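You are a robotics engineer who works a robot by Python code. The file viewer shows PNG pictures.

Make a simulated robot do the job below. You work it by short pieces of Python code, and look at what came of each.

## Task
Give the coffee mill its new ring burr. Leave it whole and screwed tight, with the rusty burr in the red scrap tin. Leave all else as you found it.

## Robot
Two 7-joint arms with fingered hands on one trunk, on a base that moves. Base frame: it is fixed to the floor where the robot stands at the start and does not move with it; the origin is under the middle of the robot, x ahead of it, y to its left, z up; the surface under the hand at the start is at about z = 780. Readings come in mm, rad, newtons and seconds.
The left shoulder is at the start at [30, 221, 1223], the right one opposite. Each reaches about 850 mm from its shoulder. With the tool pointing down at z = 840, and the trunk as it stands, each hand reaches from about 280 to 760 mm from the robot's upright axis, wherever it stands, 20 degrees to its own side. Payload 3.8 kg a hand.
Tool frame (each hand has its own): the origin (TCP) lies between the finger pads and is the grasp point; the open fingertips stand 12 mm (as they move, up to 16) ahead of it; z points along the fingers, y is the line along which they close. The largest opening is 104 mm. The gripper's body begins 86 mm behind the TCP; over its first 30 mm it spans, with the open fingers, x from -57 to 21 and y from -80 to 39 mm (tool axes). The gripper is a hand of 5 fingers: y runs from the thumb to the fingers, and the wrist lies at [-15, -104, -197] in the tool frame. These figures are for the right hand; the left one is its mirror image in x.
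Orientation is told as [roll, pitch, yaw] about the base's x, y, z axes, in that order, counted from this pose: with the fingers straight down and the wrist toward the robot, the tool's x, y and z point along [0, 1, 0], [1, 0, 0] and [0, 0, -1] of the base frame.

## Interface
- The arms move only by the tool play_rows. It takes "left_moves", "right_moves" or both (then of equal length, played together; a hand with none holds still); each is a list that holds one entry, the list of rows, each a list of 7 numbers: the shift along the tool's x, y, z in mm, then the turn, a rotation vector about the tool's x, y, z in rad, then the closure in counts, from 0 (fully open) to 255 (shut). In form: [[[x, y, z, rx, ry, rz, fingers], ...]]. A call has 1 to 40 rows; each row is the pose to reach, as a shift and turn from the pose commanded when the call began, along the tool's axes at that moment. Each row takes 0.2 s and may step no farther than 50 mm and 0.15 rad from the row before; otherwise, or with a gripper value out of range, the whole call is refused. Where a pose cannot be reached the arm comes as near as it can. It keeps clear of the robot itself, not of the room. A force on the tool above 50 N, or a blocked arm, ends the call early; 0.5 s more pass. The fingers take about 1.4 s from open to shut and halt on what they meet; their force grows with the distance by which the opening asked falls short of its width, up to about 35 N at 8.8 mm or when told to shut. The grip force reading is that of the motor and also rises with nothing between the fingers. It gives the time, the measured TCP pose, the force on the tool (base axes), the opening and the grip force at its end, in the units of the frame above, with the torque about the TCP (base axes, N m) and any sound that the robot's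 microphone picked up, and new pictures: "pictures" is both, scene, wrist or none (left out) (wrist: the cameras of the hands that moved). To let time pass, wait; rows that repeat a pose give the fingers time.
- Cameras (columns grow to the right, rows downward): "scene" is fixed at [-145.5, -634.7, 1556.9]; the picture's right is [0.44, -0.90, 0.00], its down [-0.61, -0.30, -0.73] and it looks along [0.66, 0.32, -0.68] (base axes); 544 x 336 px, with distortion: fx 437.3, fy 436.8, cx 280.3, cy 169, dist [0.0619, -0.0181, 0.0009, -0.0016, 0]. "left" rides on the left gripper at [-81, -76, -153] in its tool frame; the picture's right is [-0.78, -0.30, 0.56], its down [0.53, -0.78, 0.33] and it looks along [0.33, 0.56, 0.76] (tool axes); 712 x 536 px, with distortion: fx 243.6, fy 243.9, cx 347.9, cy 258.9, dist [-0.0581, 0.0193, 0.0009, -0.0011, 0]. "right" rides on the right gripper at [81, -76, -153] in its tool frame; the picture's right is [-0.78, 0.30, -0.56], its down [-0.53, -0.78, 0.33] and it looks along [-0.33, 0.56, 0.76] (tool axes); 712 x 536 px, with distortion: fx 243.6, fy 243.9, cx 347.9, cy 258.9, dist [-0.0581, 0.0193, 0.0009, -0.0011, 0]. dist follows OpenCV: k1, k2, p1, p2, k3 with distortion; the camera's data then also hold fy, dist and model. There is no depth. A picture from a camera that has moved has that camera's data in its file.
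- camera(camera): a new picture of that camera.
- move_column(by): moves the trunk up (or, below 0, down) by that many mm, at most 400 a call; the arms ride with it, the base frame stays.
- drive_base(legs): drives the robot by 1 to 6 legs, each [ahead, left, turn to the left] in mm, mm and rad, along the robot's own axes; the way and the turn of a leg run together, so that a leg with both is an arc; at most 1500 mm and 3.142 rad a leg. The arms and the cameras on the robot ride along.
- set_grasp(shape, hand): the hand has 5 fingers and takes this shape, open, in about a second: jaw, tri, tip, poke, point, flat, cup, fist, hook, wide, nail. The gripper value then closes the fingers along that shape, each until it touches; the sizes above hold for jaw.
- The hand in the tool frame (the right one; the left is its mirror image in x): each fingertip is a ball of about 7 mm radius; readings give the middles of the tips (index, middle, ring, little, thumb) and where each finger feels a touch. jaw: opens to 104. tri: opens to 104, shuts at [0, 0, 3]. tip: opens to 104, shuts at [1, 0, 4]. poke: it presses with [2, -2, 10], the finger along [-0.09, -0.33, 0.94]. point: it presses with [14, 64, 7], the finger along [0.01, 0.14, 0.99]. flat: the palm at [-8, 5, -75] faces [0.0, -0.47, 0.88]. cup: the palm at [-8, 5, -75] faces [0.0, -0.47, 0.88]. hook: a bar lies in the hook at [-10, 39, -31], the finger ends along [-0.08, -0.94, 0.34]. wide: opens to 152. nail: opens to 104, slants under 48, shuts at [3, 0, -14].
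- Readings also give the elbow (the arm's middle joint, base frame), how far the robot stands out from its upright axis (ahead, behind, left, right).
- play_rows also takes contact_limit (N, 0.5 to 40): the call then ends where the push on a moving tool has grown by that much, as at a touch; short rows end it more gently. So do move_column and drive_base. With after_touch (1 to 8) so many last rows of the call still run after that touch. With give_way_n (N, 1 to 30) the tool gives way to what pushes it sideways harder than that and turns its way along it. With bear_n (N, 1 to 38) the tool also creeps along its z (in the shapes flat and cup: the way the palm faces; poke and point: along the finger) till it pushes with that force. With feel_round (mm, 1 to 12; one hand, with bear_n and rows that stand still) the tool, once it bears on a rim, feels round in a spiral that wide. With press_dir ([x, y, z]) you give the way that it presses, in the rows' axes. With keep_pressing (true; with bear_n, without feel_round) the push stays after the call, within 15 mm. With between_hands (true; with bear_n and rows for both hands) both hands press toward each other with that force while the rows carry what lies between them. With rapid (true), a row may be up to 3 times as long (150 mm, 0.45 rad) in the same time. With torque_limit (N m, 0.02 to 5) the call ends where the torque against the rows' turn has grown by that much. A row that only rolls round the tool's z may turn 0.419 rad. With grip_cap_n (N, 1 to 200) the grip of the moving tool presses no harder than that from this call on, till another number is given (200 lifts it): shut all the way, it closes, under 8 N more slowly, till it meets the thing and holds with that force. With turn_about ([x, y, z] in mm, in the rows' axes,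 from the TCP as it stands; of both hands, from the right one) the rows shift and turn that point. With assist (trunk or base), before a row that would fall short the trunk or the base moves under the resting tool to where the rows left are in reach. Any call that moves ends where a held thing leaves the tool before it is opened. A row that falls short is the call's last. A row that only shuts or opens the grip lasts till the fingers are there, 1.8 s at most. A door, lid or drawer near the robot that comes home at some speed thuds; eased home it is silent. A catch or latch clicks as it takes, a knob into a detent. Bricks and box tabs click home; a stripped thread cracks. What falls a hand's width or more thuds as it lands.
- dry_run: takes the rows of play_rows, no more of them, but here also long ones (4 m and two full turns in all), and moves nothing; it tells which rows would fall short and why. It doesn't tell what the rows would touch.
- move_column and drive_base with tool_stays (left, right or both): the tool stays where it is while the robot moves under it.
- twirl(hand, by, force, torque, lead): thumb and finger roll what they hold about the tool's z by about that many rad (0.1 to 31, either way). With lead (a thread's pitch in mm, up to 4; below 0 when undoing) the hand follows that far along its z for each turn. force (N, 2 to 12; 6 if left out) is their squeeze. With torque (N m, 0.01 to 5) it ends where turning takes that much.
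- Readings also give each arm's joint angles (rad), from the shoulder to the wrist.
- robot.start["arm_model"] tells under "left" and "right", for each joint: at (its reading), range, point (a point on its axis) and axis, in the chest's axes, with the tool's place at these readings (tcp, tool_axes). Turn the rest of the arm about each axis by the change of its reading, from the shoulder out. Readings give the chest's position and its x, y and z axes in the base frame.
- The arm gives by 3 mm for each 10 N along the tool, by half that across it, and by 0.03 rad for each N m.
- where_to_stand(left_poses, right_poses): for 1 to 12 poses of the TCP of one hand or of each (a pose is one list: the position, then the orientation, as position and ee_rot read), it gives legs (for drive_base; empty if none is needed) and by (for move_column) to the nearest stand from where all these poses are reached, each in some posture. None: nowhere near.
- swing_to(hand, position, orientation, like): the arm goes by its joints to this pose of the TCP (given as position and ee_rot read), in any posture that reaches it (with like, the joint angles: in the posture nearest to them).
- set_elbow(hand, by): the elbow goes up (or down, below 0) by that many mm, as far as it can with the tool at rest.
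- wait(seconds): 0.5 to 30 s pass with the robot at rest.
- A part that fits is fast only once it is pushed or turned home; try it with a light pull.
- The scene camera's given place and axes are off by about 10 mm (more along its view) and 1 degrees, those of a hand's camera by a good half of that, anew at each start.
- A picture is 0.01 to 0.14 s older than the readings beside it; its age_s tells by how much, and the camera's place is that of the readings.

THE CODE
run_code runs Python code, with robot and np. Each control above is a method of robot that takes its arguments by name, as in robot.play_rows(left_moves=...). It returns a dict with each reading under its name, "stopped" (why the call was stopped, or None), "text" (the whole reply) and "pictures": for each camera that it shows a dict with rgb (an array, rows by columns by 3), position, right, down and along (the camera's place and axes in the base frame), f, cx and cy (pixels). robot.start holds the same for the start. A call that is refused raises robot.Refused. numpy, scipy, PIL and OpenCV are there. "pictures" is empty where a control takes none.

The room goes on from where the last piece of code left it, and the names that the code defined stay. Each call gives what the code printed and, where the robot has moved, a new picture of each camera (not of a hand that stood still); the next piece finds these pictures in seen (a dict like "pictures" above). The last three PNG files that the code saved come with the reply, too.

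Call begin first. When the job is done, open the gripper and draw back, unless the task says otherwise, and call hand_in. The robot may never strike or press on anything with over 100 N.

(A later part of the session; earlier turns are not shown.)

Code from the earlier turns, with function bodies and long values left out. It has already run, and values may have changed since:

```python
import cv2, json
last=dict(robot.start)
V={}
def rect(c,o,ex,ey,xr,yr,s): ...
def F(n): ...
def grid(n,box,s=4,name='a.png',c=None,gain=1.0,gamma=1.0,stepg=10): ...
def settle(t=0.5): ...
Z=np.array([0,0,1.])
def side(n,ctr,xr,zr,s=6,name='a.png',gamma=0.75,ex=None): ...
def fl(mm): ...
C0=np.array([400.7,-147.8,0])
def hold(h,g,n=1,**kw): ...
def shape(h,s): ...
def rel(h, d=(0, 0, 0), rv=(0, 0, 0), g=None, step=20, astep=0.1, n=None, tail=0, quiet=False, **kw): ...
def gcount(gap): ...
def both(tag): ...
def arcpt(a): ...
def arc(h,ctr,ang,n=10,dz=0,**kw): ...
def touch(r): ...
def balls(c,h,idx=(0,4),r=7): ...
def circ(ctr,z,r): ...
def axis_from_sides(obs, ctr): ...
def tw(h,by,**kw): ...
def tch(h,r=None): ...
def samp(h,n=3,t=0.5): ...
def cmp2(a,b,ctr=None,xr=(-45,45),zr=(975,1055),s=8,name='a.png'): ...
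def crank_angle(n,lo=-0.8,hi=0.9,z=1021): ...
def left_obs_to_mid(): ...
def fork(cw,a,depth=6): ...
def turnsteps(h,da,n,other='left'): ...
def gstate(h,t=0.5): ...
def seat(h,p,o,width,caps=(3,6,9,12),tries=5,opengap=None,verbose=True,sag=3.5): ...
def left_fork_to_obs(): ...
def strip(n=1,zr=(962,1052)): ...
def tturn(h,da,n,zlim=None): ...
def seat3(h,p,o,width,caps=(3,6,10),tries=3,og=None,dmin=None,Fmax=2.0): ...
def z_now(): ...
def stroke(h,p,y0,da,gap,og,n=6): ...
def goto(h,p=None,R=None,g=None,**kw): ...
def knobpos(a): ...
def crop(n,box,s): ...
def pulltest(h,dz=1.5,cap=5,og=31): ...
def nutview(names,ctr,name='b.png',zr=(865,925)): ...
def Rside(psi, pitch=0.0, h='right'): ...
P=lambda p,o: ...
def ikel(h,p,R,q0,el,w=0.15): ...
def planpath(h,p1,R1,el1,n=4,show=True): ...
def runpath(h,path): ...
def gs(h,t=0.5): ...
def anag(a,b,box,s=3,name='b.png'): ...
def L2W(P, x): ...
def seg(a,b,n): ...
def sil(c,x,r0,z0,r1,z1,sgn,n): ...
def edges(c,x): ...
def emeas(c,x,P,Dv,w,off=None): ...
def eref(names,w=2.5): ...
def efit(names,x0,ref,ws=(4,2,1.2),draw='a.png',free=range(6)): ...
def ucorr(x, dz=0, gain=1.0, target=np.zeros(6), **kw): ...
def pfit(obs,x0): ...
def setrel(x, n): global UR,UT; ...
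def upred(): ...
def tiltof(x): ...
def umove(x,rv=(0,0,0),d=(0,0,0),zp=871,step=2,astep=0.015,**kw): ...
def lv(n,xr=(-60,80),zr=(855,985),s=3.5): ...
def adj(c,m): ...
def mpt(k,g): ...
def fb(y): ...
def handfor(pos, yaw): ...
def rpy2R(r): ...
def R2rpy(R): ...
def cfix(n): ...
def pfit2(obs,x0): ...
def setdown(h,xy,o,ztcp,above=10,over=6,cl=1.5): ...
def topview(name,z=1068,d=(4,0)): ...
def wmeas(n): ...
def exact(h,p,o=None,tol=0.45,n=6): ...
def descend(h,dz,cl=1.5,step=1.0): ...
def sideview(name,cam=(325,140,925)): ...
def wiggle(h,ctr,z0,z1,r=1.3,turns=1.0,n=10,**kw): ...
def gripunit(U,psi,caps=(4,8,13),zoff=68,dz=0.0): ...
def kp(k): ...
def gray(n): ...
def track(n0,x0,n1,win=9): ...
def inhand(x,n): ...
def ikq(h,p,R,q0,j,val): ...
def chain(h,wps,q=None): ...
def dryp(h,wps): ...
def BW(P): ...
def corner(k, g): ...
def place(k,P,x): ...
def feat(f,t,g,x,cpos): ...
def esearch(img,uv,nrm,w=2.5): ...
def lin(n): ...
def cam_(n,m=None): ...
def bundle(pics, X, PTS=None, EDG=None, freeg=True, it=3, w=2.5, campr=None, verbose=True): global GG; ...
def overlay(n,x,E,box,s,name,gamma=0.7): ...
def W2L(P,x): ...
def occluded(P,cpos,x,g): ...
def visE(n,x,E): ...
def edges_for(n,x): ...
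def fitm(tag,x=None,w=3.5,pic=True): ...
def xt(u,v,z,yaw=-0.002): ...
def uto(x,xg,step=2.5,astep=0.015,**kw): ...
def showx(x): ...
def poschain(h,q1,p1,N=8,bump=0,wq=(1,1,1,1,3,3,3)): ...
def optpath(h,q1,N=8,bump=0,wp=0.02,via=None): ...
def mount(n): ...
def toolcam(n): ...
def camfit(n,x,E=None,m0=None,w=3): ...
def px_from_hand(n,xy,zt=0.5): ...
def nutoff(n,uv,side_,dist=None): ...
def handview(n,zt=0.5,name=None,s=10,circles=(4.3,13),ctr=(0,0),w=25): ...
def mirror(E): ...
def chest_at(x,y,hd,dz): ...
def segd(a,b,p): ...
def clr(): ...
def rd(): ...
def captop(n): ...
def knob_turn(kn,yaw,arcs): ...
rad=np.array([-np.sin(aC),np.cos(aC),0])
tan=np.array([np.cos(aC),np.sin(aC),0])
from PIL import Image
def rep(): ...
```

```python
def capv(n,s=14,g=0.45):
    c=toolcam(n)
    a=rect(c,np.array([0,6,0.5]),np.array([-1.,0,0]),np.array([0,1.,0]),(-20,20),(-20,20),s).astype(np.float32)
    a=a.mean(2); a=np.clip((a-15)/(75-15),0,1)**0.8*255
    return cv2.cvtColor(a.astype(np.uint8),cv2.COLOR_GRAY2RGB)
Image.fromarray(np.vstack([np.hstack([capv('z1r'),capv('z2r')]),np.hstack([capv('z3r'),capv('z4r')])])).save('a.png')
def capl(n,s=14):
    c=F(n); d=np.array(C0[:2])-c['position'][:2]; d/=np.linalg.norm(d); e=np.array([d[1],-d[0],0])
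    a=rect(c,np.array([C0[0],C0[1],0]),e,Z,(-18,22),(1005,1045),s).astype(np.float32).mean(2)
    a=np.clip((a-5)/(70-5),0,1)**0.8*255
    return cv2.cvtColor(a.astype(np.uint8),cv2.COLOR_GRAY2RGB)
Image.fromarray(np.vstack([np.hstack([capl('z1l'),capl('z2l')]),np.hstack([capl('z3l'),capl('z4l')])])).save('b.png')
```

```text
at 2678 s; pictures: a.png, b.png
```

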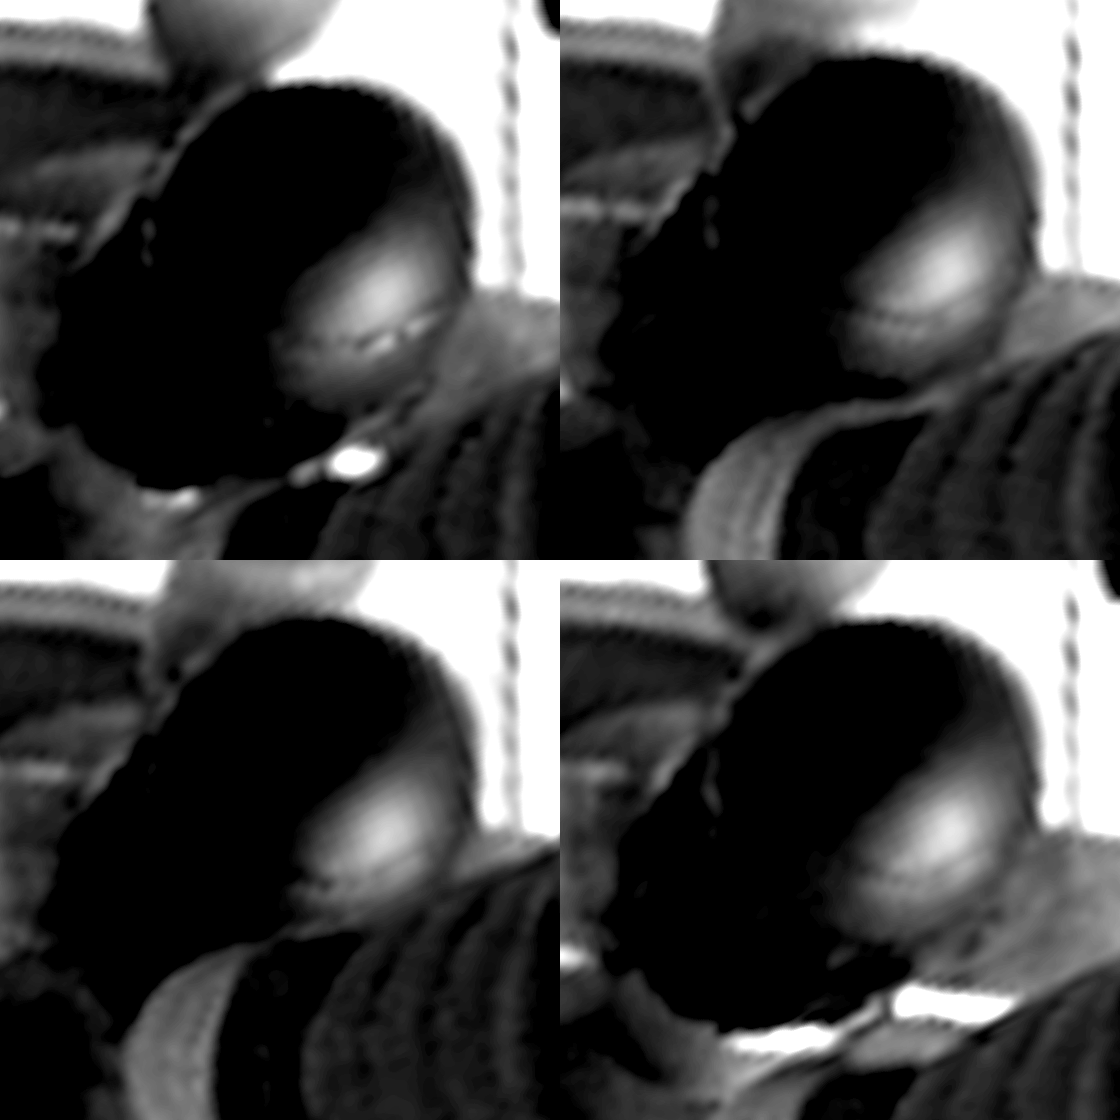

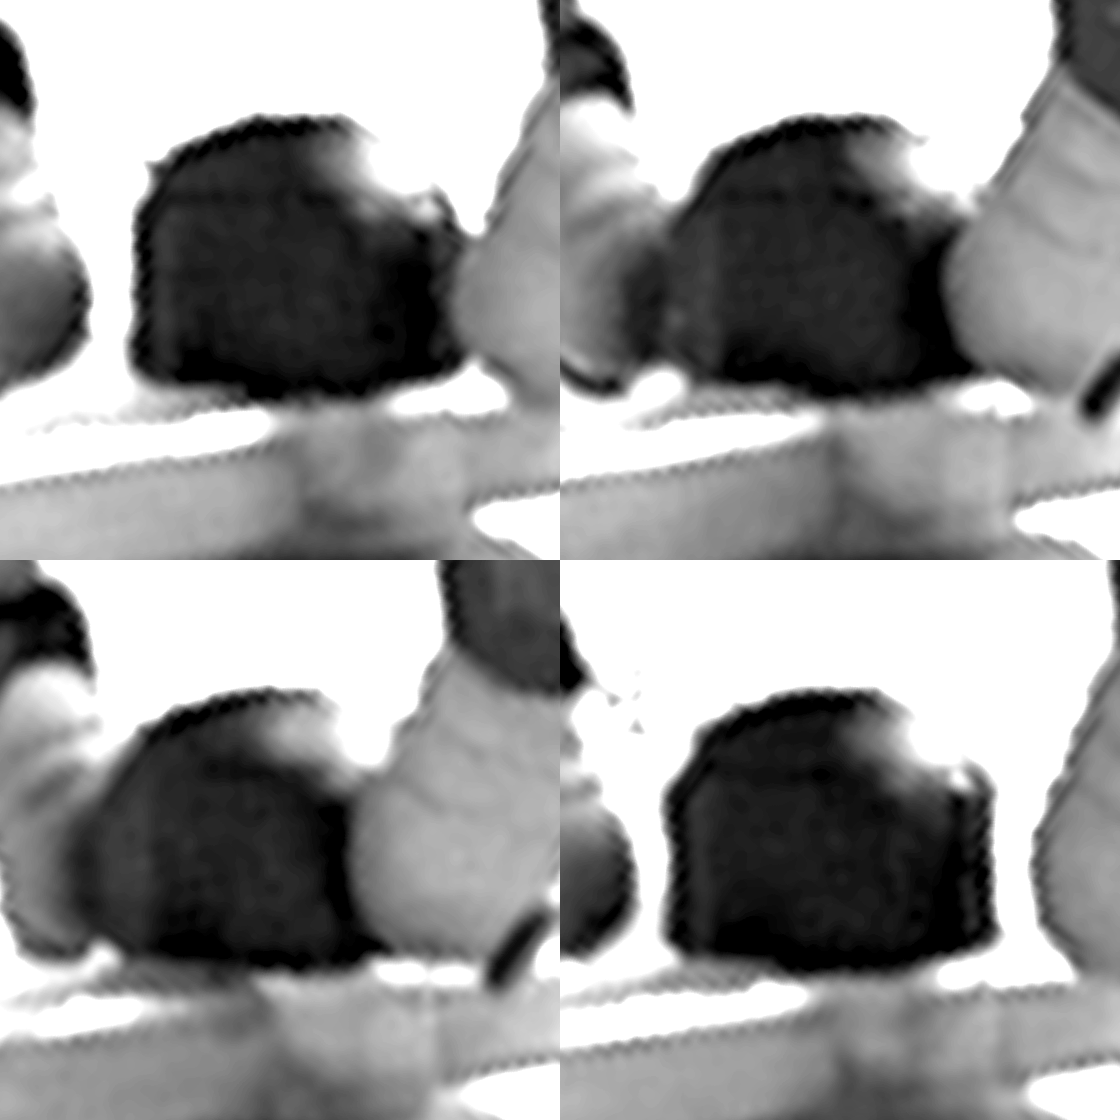

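```python
rel('right',(0,0,30),step=10,contact_limit=3,quiet=True); gs('right')
shape('right','tri')
hold('right',gcount(36),grip_cap_n=200); gs('right'); print(last['right_fingertips'])
both('z5')
Image.fromarray(np.hstack([V['z5r']['rgb'],V['z5l']['rgb']]).astype(np.uint8)).save('b.png')
```

```text
right p [401.8, -147.1, 1057.5] o [0.001, -0.001, -0.219] F [0.24, -0.63, 0.01] M [0.0, 0.03, 0.02] gap 31.0 gf 0.0 T []
right p [401.8, -147.1, 1057.4] o [0.001, -0.001, -0.219] F [-0.31, 0.24, -0.02] M [0.01, 0.01, 0.02] gap 36.2 gf 0.1 T []
[[9.7, 24.5, 3.8], [-9.1, 24.7, 2.9], [-24.7, -6.9, -54.4], [-35.9, -9.2, -62.4], [0.4, -26.5, 3.1]]
at 2683 s; pictures: scene, right, b.png
```

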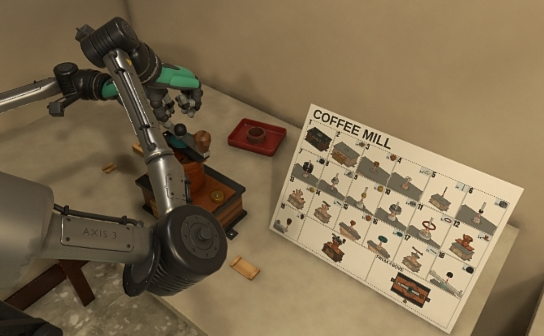

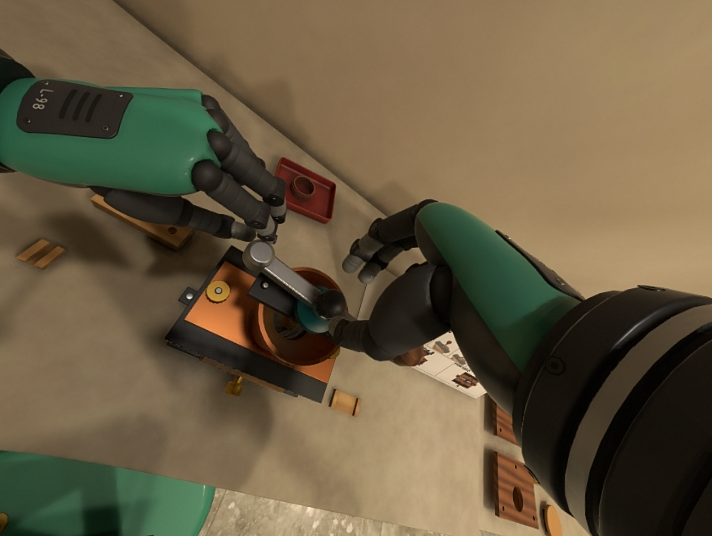

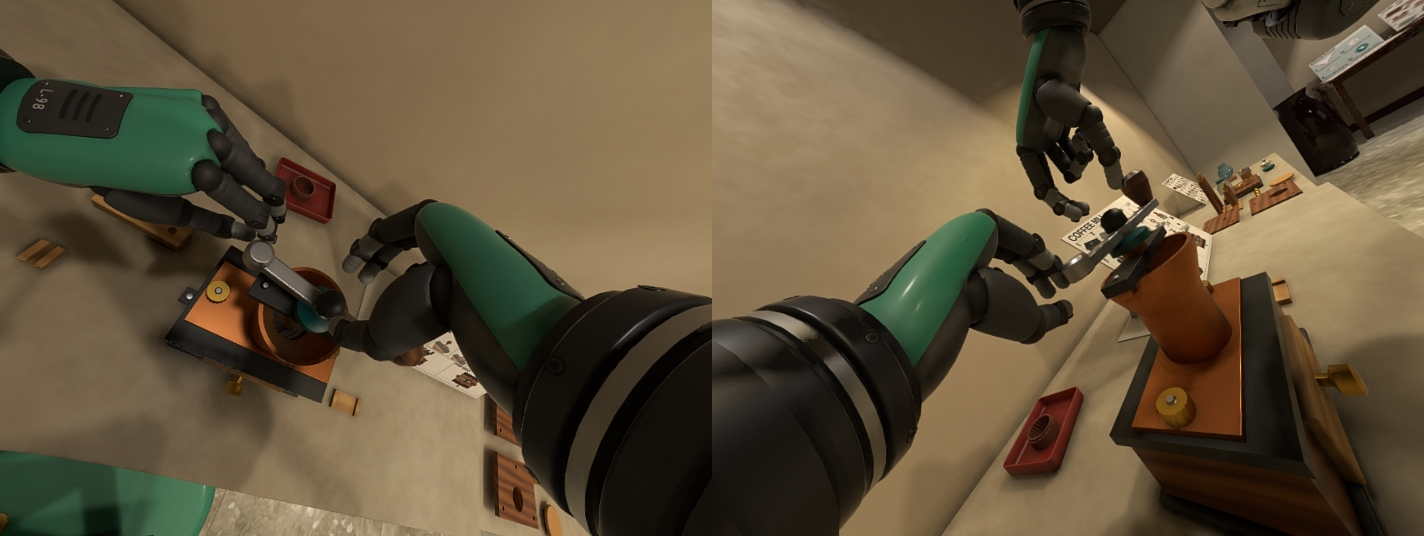

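```python
goto('right',np.array([400.8,-146.4,1028.0]),step=8,contact_limit=2.5,quiet=True); gs('right')
both('z6')
Image.fromarray(np.hstack([handview('z4r',ctr=(0,6),w=30,circles=(12,)),handview('z6r',ctr=(0,6),w=30,circles=(12,))])).save('a.png')
side('z6l',C0,(-90,90),(955,1075),name='c.png',s=5)
```

```text
right p [400.2, -146.4, 1026.4] o [-0.001, -0.001, -0.22] F [-0.29, -0.26, 0.13] M [0.03, 0.03, -0.01] gap 36.2 gf 0.2 T []
at 2685 s; pictures: scene, right, a.png, c.png
```

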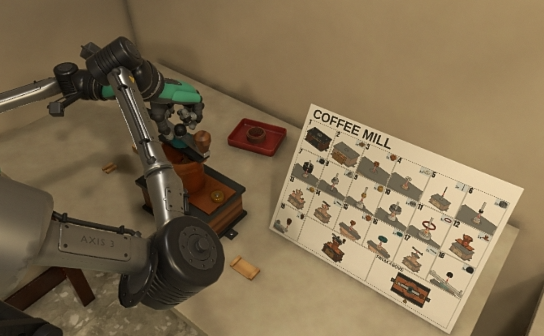

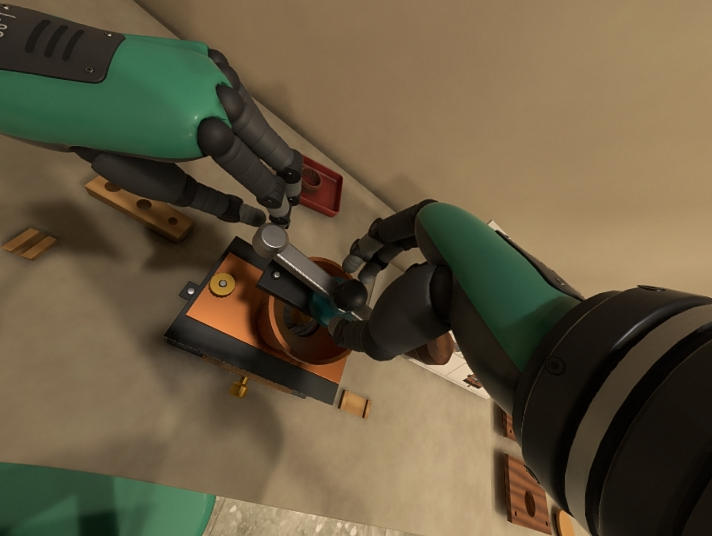

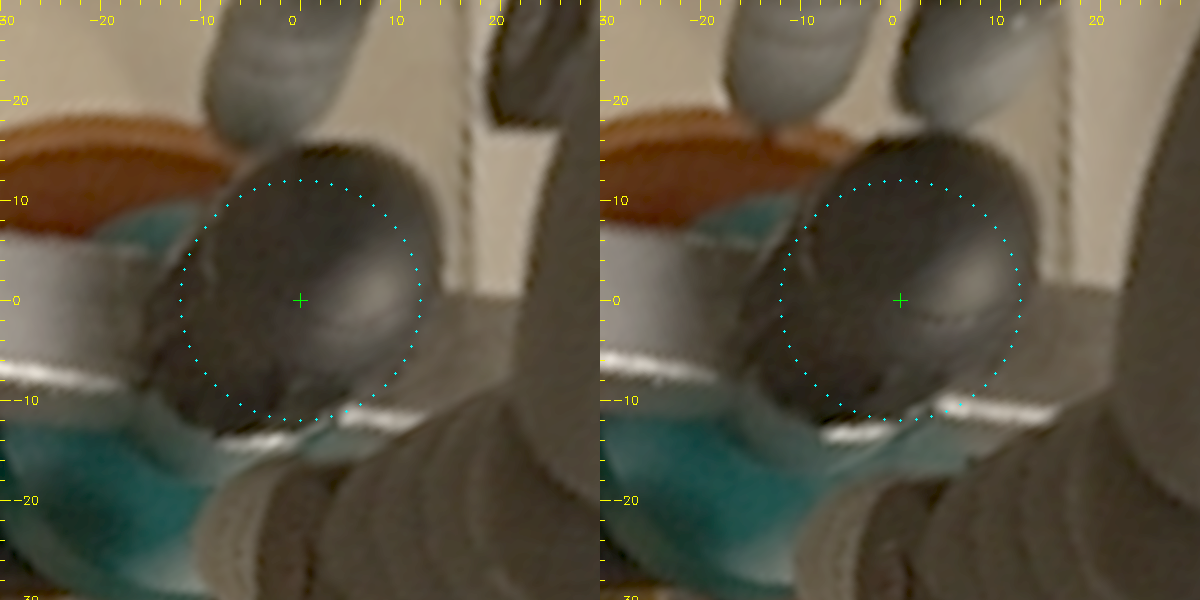

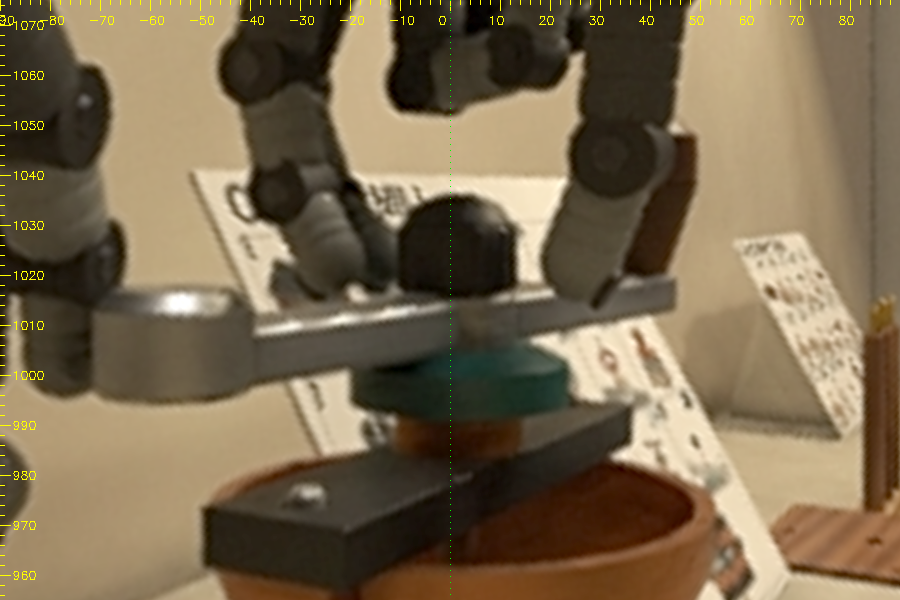

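```python
rel('right',(0.3,0,1.2),step=2,quiet=True); gs('right')
for g in (24,20,16):
    hold('right',gcount(g),grip_cap_n=12); Fm=gs('right'); f=last['right_fingertips']; print('  ',f[0],f[1],f[4])
    if np.linalg.norm(Fm)>3: break
both('z7')
Image.fromarray(np.hstack([handview('z6r',ctr=(0,6),w=30,circles=(12,)),handview('z7r',ctr=(0,6),w=30,circles=(12,))])).save('a.png')
side('z7l',C0,(-90,90),(955,1075),name='c.png',s=5)
```

```text
right p [400.7, -146.6, 1029.0] o [0.001, -0.001, -0.219] F [-0.04, 0.25, 0.03] M [-0.01, 0.01, 0.0] gap 36.2 gf 0.0 T []
right p [400.5, -146.7, 1029.0] o [-0.001, -0.001, -0.22] F [0.25, 0.08, -0.11] M [0.06, 0.02, -0.01] gap 23.4 gf 0.0 T []
   [9.2, 18.6, 4.0] [-8.8, 18.7, 3.7] [0.4, -19.7, 2.9]
right p [400.6, -146.8, 1029.1] o [0.001, -0.001, -0.219] F [-0.61, 0.28, 0.0] M [0.01, 0.01, 0.0] gap 19.7 gf 2.7 T [[5.0, 11.0, 4.2], [-5.4, 12.0, 4.5], None, None, [1.0, -11.0, 2.3]]
   [8.4, 15.9, 3.8] [-8.3, 16.6, 4.2] [-0.3, -16.5, 3.5]
right p [400.3, -145.2, 1035.6] o [0.008, -0.011, -0.217] F [-1.22, -0.04, 13.06] M [0.04, 0.04, 0.02] gap 16.2 gf 5.9 T [[5.2, 13.0, 8.9], [-5.3, 12.9, 9.2], None, None, [-1.2, -9.1, 7.2]]
   [7.9, 11.5, 3.0] [-8.9, 14.5, 2.6] [1.1, -9.4, 0.6]
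at 2691 s; pictures: scene, right, a.png, c.png
```

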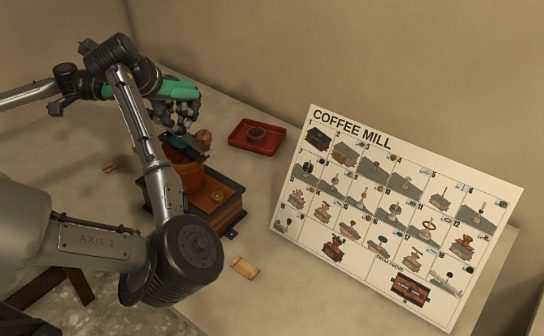

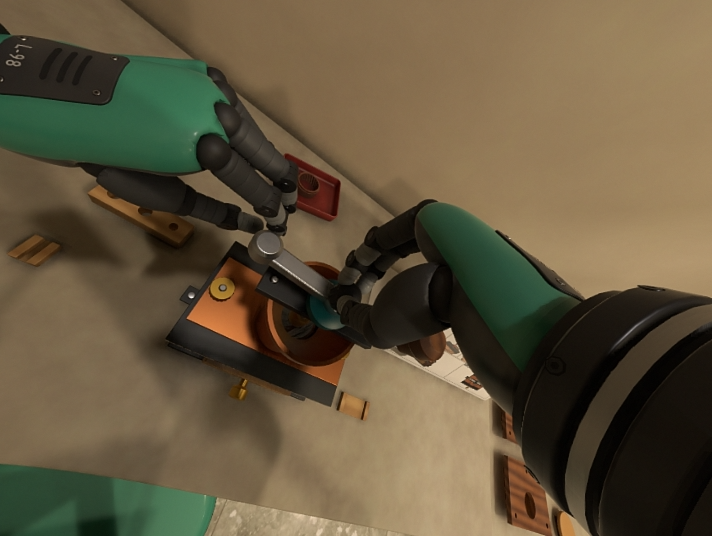

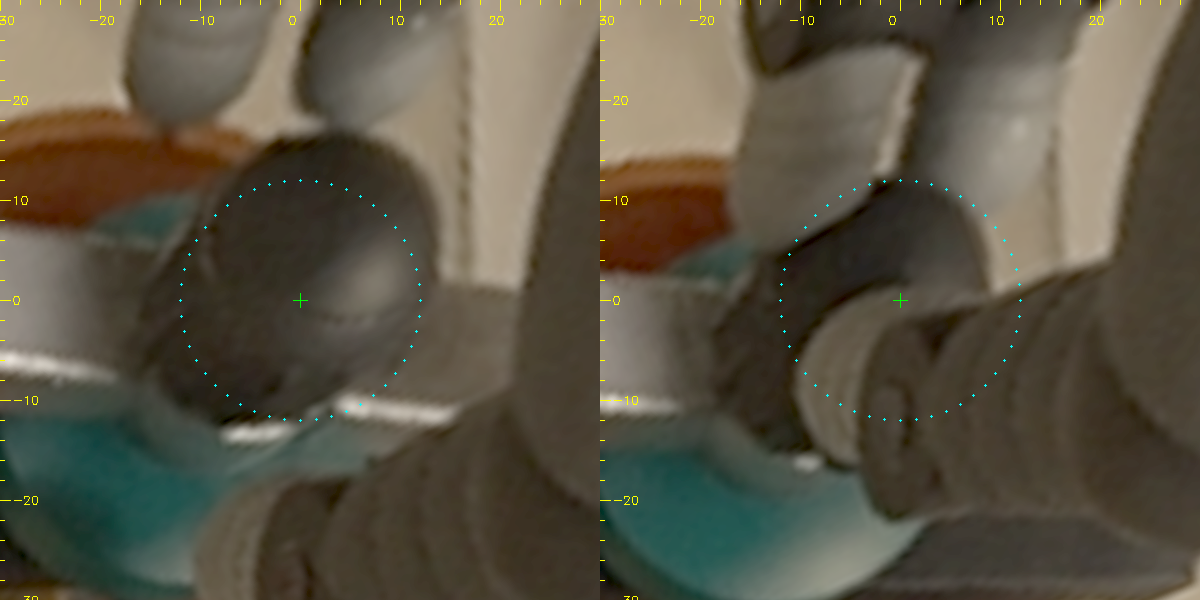

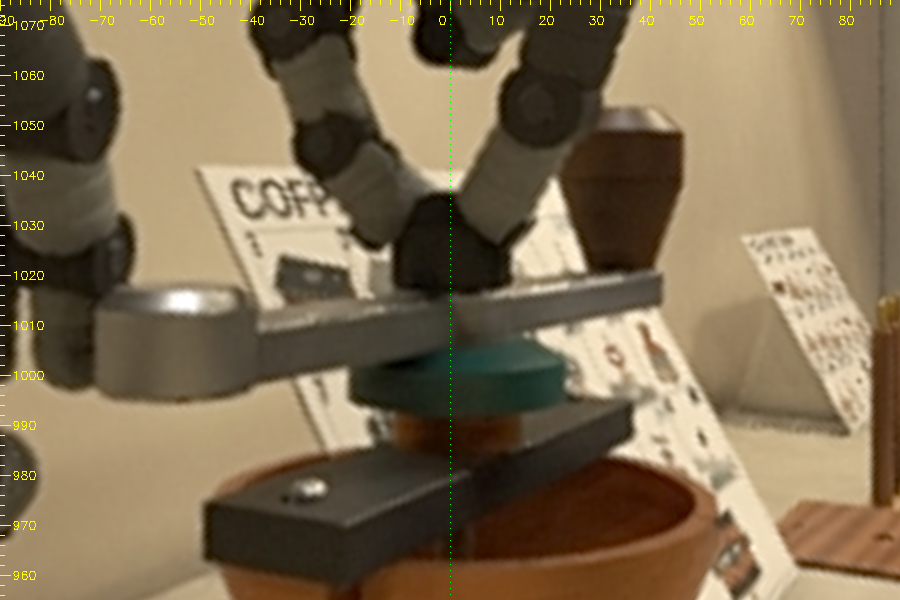

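```python
def rep2(n=3):
    FL=[];FR=[];Mz=[]
    for i in range(n):
        r=settle(0.5); FL.append(r['left_mean force']); FR.append(r['right_mean force']); Mz.append(r['right_moment'][2])
    FL=np.mean(FL,0); FR=np.mean(FR,0); Mz=np.mean(Mz); t=r['right_fingertips']
    print('L',r['left_position'],'Ft %.2f Fr %.2f Fz %.2f'%(FL@tan,FL@rad,FL[2]),'TL',bool(tch('left')),'| R',r['right_position'],'F',np.round(FR,1).tolist(),'Mz %.3f'%Mz,'gf',r['right_grip_force'],t[0],t[1],t[4])
    return FL,FR,Mz
FL0,FR0,M0=rep2(); FL0,FR0,M0=rep2()
if FR0[2]<20 and np.linalg.norm(FR0[:2])<4:
  for i in range(5):
    r=rel('left',-tan*1.5,step=1.5,quiet=True,contact_limit=2.5)
    FL,FR,Mz=rep2()
    if r['stopped']: print(r['stopped'])
    if r['stopped'] or FL@tan>1.5 or np.linalg.norm(FR[:2])>4: break
both('z8')
side('z8l',C0,(-90,90),(955,1075),name='c.png',s=5)
grid('z8r',(200,170,420,380),s=4,name='a.png',gamma=0.7)
```

```text
L [450.7, -70.3, 1005.6] Ft -0.27 Fr -0.13 Fz 0.04 TL False | R [400.4, -145.2, 1035.5] F [-0.8, -0.1, 12.9] Mz -0.007 gf 4.4 [7.9, 14.0, 2.9] [-9.0, 15.5, 3.8] [0.5, -10.4, 1.1]
L [450.6, -70.3, 1005.7] Ft 0.13 Fr 0.25 Fz 0.34 TL False | R [400.4, -145.2, 1035.6] F [-0.7, -0.2, 12.9] Mz -0.003 gf 2.9 [9.4, 14.2, 3.4] [-9.0, 15.5, 3.8] [0.5, -10.4, 1.1]
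L [449.8, -69.1, 1005.6] Ft 0.13 Fr -0.17 Fz -0.14 TL False | R [401.1, -145.7, 1028.9] F [0.0, -0.3, 2.7] Mz -0.003 gf 0.6 [8.7, 15.0, 3.5] [-9.5, 15.9, 4.3] [-0.2, -16.7, 2.6]
L [447.9, -68.9, 1003.7] Ft 0.15 Fr 0.09 Fz 0.04 TL False | R [400.8, -146.4, 1027.7] F [0.4, 0.1, 0.8] Mz 0.007 gf 1.2 [8.7, 15.0, 3.5] [-9.4, 15.0, 4.2] [0.2, -15.2, 3.2]
L [447.7, -68.9, 1004.6] Ft 0.01 Fr 0.25 Fz -0.24 TL False | R [400.0, -145.7, 1029.2] F [-0.1, -0.2, 1.0] Mz 0.010 gf 0.4 [8.7, 15.0, 3.5] [-8.8, 14.9, 4.6] [0.7, -16.0, 3.1]
L [446.5, -68.5, 1003.6] Ft 0.09 Fr 0.02 Fz 0.16 TL False | R [400.0, -145.7, 1029.5] F [-0.2, -0.0, 1.2] Mz 0.003 gf 0.6 [8.7, 15.0, 3.5] [-8.8, 14.9, 4.6] [0.0, -15.7, 2.7]
L [445.0, -67.7, 1003.3] Ft -0.10 Fr -0.09 Fz -0.20 TL False | R [400.2, -145.7, 1029.4] F [0.1, -0.2, 1.3] Mz 0.007 gf 1.0 [8.6, 15.7, 4.0] [-9.3, 13.4, 3.8] [0.0, -15.7, 2.7]
at 2706 s; pictures: scene, right, left, c.png, a.png
```

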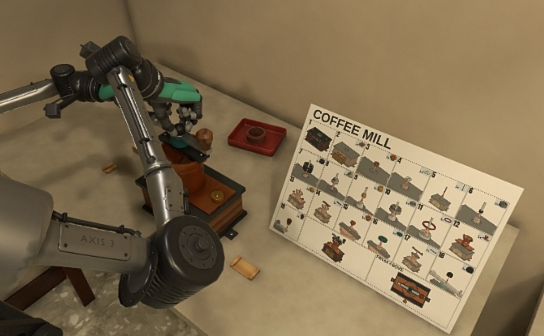

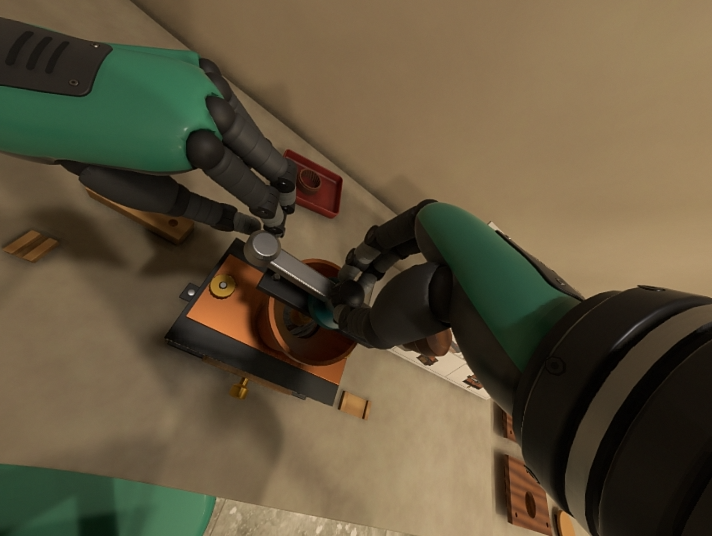

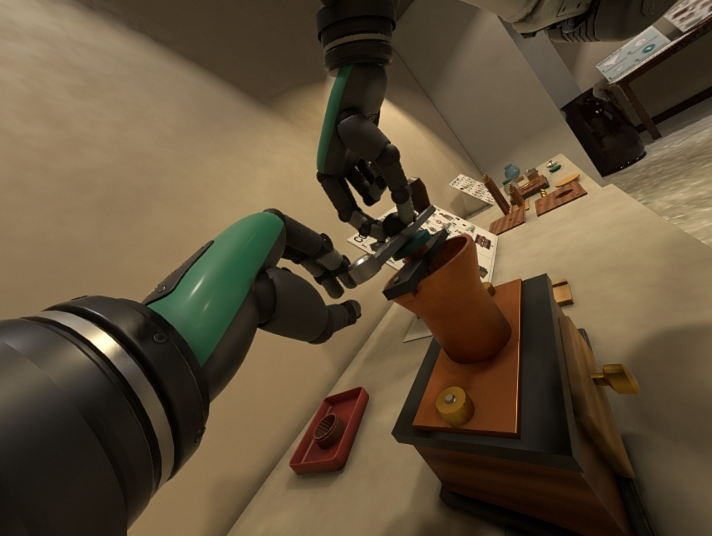

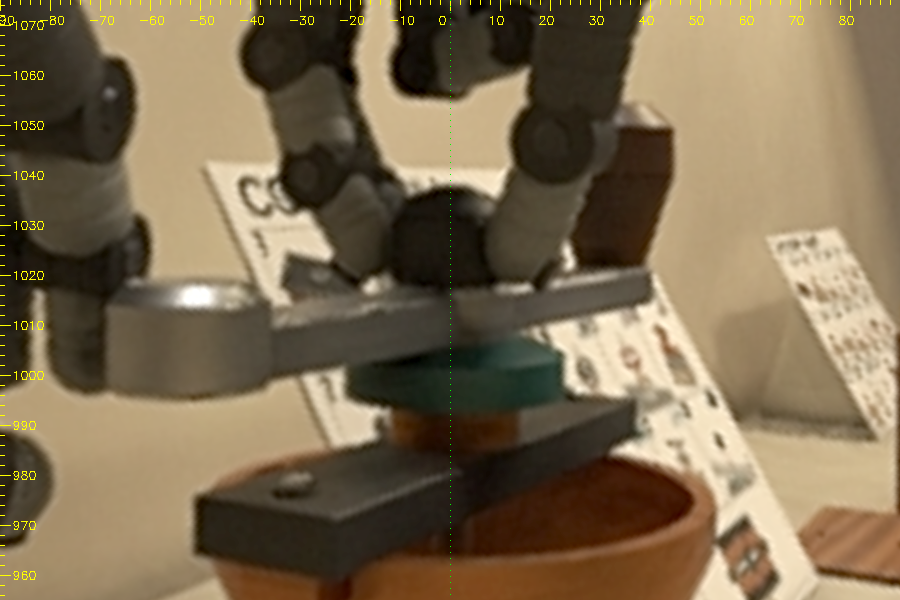

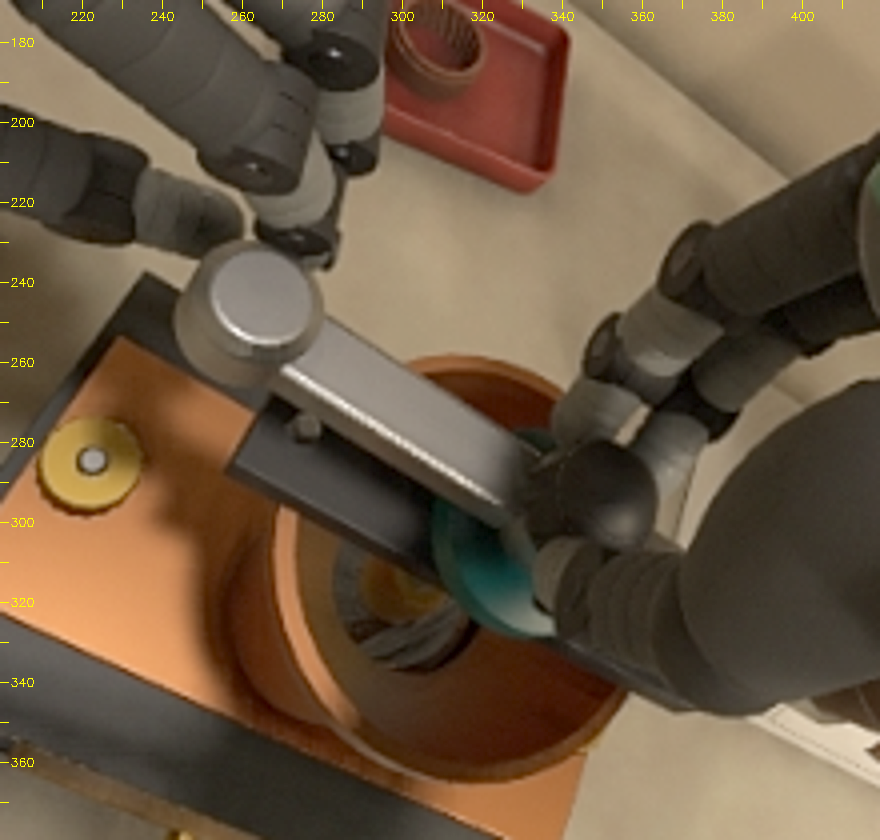

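```python
hold('right',gcount(24),grip_cap_n=12); gs('right')
p=np.array(last['right_position']); 
rel('right',(0,0,1026.3-p[2]),step=1.5,quiet=True,contact_limit=2.5); gs('right')
for g in (19,15.5):
    hold('right',gcount(g),grip_cap_n=12); Fm=gs('right'); f=last['right_fingertips']; print('  ',f[0],f[1],f[4])
    if np.linalg.norm(Fm)>3: break
rep2()
both('z9')
Image.fromarray(np.hstack([handview('z6r',ctr=(0,6),w=30,circles=(12,)),handview('z9r',ctr=(0,6),w=30,circles=(12,))])).save('a.png')
side('z9l',C0,(-90,90),(955,1075),name='c.png',s=5)
```

```text
right p [400.2, -145.7, 1029.0] o [0.004, -0.003, -0.218] F [-0.02, 0.35, 0.14] M [0.01, 0.01, -0.01] gap 21.8 gf 0.1 T []
right p [399.7, -146.9, 1025.6] o [0.002, -0.003, -0.218] F [-0.38, 0.29, -0.44] M [-0.01, -0.01, 0.02] gap 21.8 gf 0.0 T []
right p [399.9, -146.9, 1025.7] o [0.004, -0.003, -0.218] F [0.14, -0.41, 0.51] M [0.0, 0.02, 0.01] gap 18.3 gf 0.0 T [[5.7, 11.3, 4.4], None, None, None, None]
   [9.1, 17.6, 4.2] [-9.1, 17.1, 3.7] [-0.1, -18.0, 3.1]
right p [400.3, -146.2, 1026.9] o [0.004, -0.003, -0.22] F [-1.03, -1.08, 4.15] M [0.09, 0.0, -0.01] gap 14.0 gf 1.9 T []
   [8.6, 15.2, 3.3] [-9.2, 12.7, 3.3] [-1.4, -14.8, 3.4]
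L [444.9, -67.8, 1003.3] Ft 0.23 Fr 0.01 Fz 0.00 TL False | R [400.0, -147.1, 1025.2] F [-0.4, -0.4, 1.4] Mz 0.007 gf 0.8 [9.2, 13.7, 3.9] [-9.3, 14.1, 4.7] [-1.4, -14.8, 3.4]
at 2713 s; pictures: scene, a.png, c.png
```

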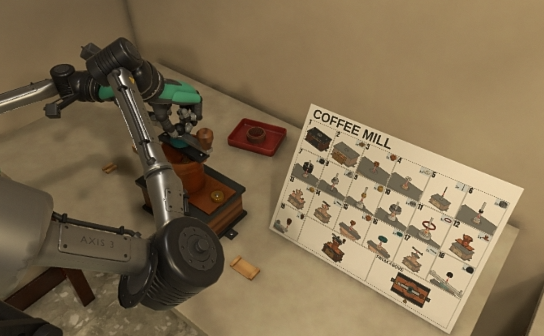

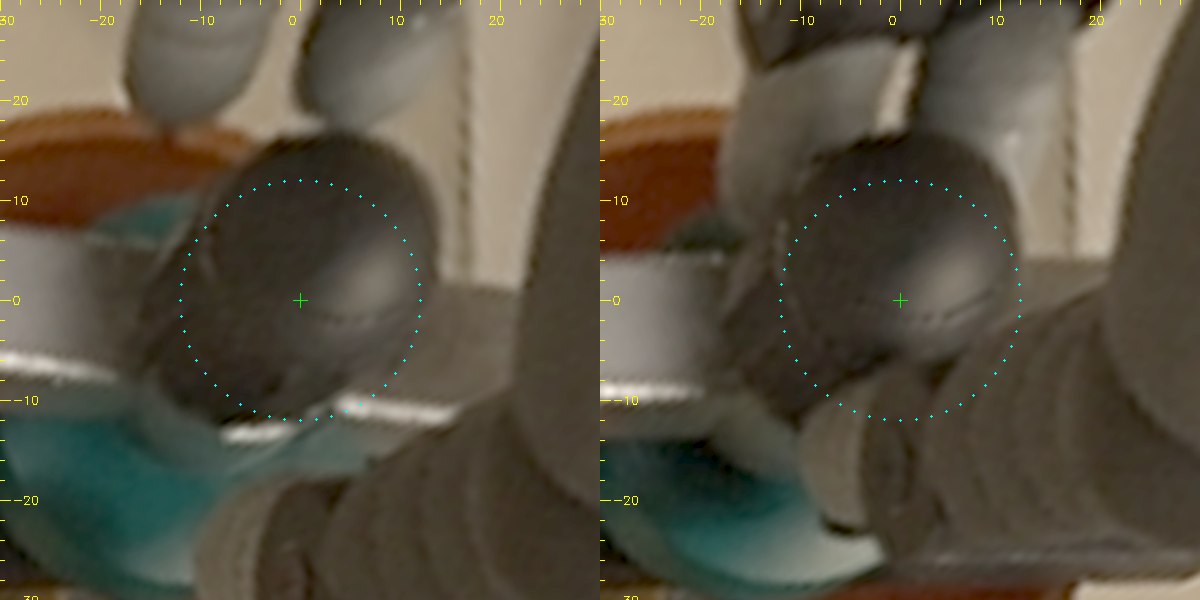

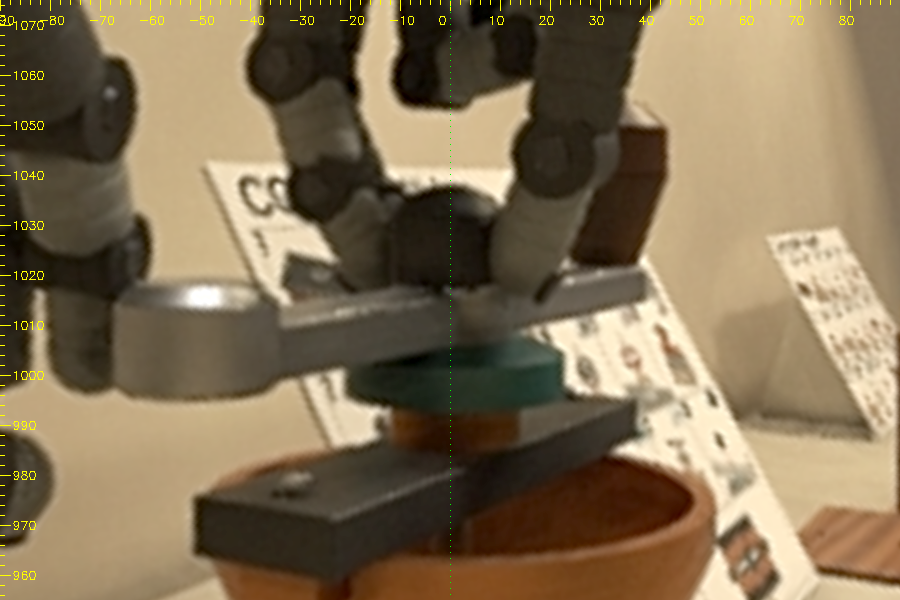

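```python
rel('right',(0,0,0.8),step=1.5,quiet=True); gs('right')
hold('right',gcount(12),grip_cap_n=12); Fm=gs('right'); f=last['right_fingertips']; print('  ',f[0],f[1],f[4])
rep2(); print(tch('right')); rep2(); print(tch('right'))
both('z10')
Image.fromarray(np.hstack([handview('z9r',ctr=(0,6),w=30,circles=(12,)),handview('z10r',ctr=(0,6),w=30,circles=(12,))])).save('a.png')
side('z10l',C0,(-90,90),(955,1075),name='c.png',s=5)
```

```text
right p [401.4, -146.3, 1026.3] o [0.002, -0.003, -0.218] F [-0.39, -0.48, -0.33] M [-0.01, 0.0, 0.0] gap 12.4 gf 1.0 T [[8.2, 11.1, 3.3], None, None, None, [-0.1, -12.8, 2.7]]
right p [401.5, -146.3, 1026.5] o [0.004, -0.003, -0.218] F [-0.55, -0.19, 0.02] M [0.02, 0.03, -0.01] gap 11.8 gf 0.0 T [None, [-6.0, 9.5, 4.8], None, None, [0.2, -12.0, 3.2]]
   [8.7, 14.5, 4.8] [-9.3, 14.1, 4.7] [-1.4, -14.8, 3.4]
L [445.0, -67.8, 1003.3] Ft 0.14 Fr -0.13 Fz 0.12 TL False | R [401.4, -146.4, 1026.6] F [-0.3, -0.3, -0.1] Mz -0.017 gf 0.0 [9.3, 15.3, 3.7] [-9.3, 14.1, 4.7] [-0.6, -14.7, 3.1]
[[6.3, 11.9, 4.6], None, None, None, [0.3, -11.1, 3.4]]
L [445.1, -67.7, 1003.2] Ft 0.19 Fr -0.11 Fz -0.12 TL False | R [401.6, -146.3, 1026.5] F [-0.1, -0.3, 0.1] Mz 0.007 gf 0.0 [8.7, 13.7, 3.4] [-9.3, 14.1, 4.7] [-1.4, -14.3, 3.2]
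[[8.0, 10.9, 4.0], None, None, None, [0.7, -11.7, 2.4]]
at 2719 s; pictures: scene, a.png, c.png
```

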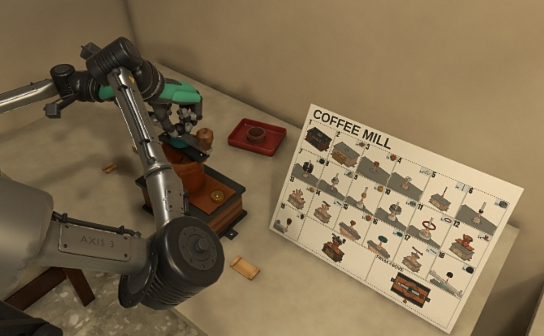

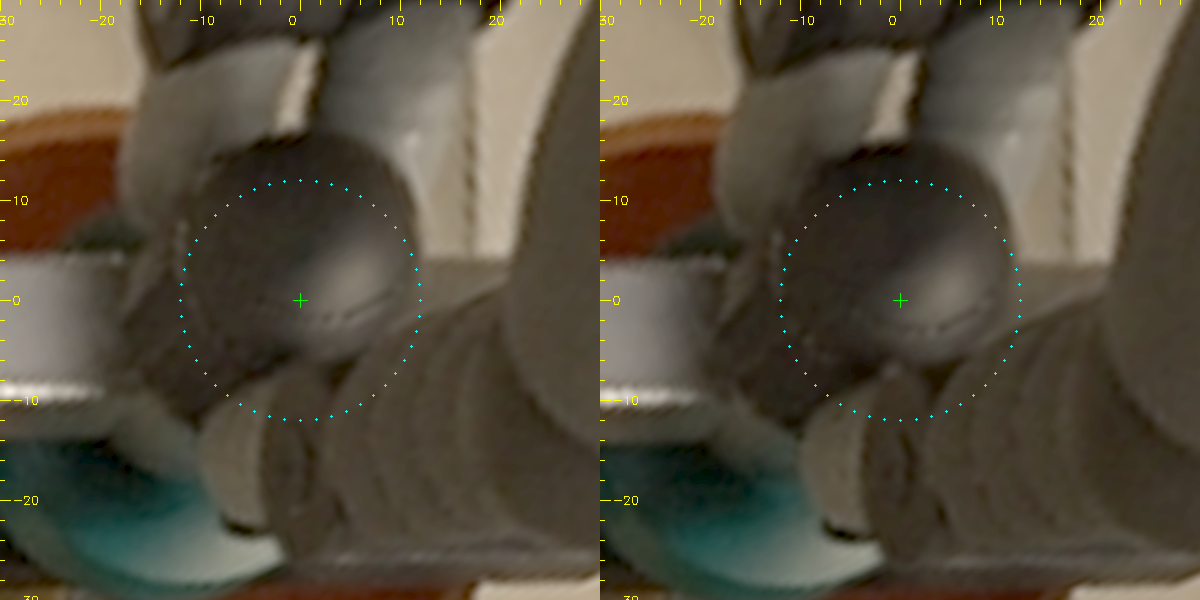

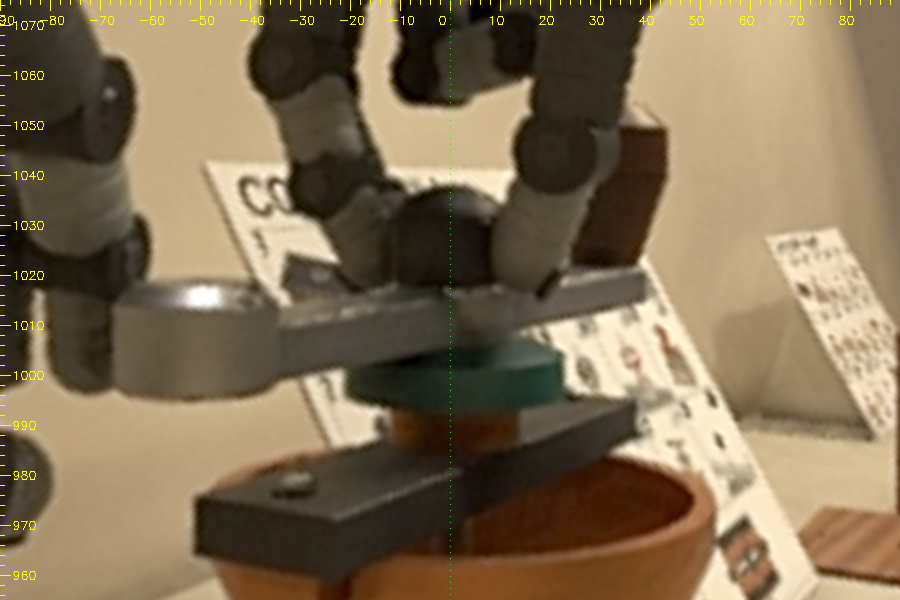

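```python
for i in range(6):
    r=rel('left',-tan*1.5,step=1.5,quiet=True,contact_limit=2.5)
    FL,FR,Mz=rep2(); print('    ',tch('right'),last['right_finger_gap'])
    if r['stopped']: print(r['stopped'])
    if r['stopped'] or FL@tan>1.5 or np.linalg.norm(FR)>4: break
both('z11')
Image.fromarray(np.hstack([handview('z10r',ctr=(0,6),w=30,circles=(12,)),handview('z11r',ctr=(0,6),w=30,circles=(12,))])).save('a.png')
side('z11l',C0,(-90,90),(955,1075),name='c.png',s=5)
```

```text
L [442.4, -67.6, 1004.4] Ft 0.07 Fr -0.07 Fz 0.04 TL False | R [400.3, -147.2, 1027.4] F [-0.2, -0.9, 1.2] Mz 0.013 gf 0.0 [9.0, 14.1, 4.3] [-9.3, 14.1, 4.7] [0.3, -15.3, 3.7]
     [[7.8, 10.9, 3.9], [-4.8, 9.5, 4.6], None, None, [1.0, -12.3, 2.9]] 12.6
L [441.5, -66.1, 1003.9] Ft -0.02 Fr 0.13 Fz -0.11 TL False | R [399.9, -146.9, 1027.3] F [0.2, -1.4, 3.3] Mz -0.017 gf 0.0 [9.2, 15.8, 4.2] [-9.0, 13.3, 4.9] [-1.4, -16.1, 3.8]
     None 11.7
L [439.8, -66.7, 1003.8] Ft -0.01 Fr 0.12 Fz -0.02 TL False | R [399.9, -146.8, 1027.2] F [-0.1, -1.4, 3.2] Mz 0.007 gf 0.0 [9.2, 15.8, 4.2] [-9.0, 13.3, 4.9] [-1.4, -16.1, 3.8]
     [None, None, None, None, [0.7, -11.5, 3.0]] 11.6
L [439.3, -66.7, 1004.5] Ft -0.05 Fr 0.07 Fz 0.04 TL False | R [399.9, -146.8, 1027.1] F [-0.2, -1.2, 3.1] Mz 0.003 gf 0.0 [9.2, 15.8, 4.2] [-9.0, 13.3, 4.9] [-1.4, -16.1, 3.8]
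     None 11.6
L [437.3, -64.5, 1004.0] Ft 0.02 Fr 0.07 Fz 0.04 TL False | R [399.9, -146.8, 1027.1] F [-0.2, -1.6, 3.4] Mz -0.003 gf 0.0 [9.2, 15.8, 4.2] [-9.0, 13.3, 4.9] [-1.5, -16.5, 4.1]
     [None, None, None, None, [-0.7, -12.2, 3.2]] 11.6
L [434.7, -65.0, 1004.6] Ft -0.12 Fr -0.04 Fz -0.06 TL False | R [399.9, -146.9, 1027.2] F [0.1, -1.3, 3.0] Mz 0.030 gf 0.0 [9.2, 15.8, 4.2] [-9.0, 13.3, 4.9] [-1.5, -16.5, 4.1]
     None 11.6
at 2736 s; pictures: scene, left, a.png, c.png
```

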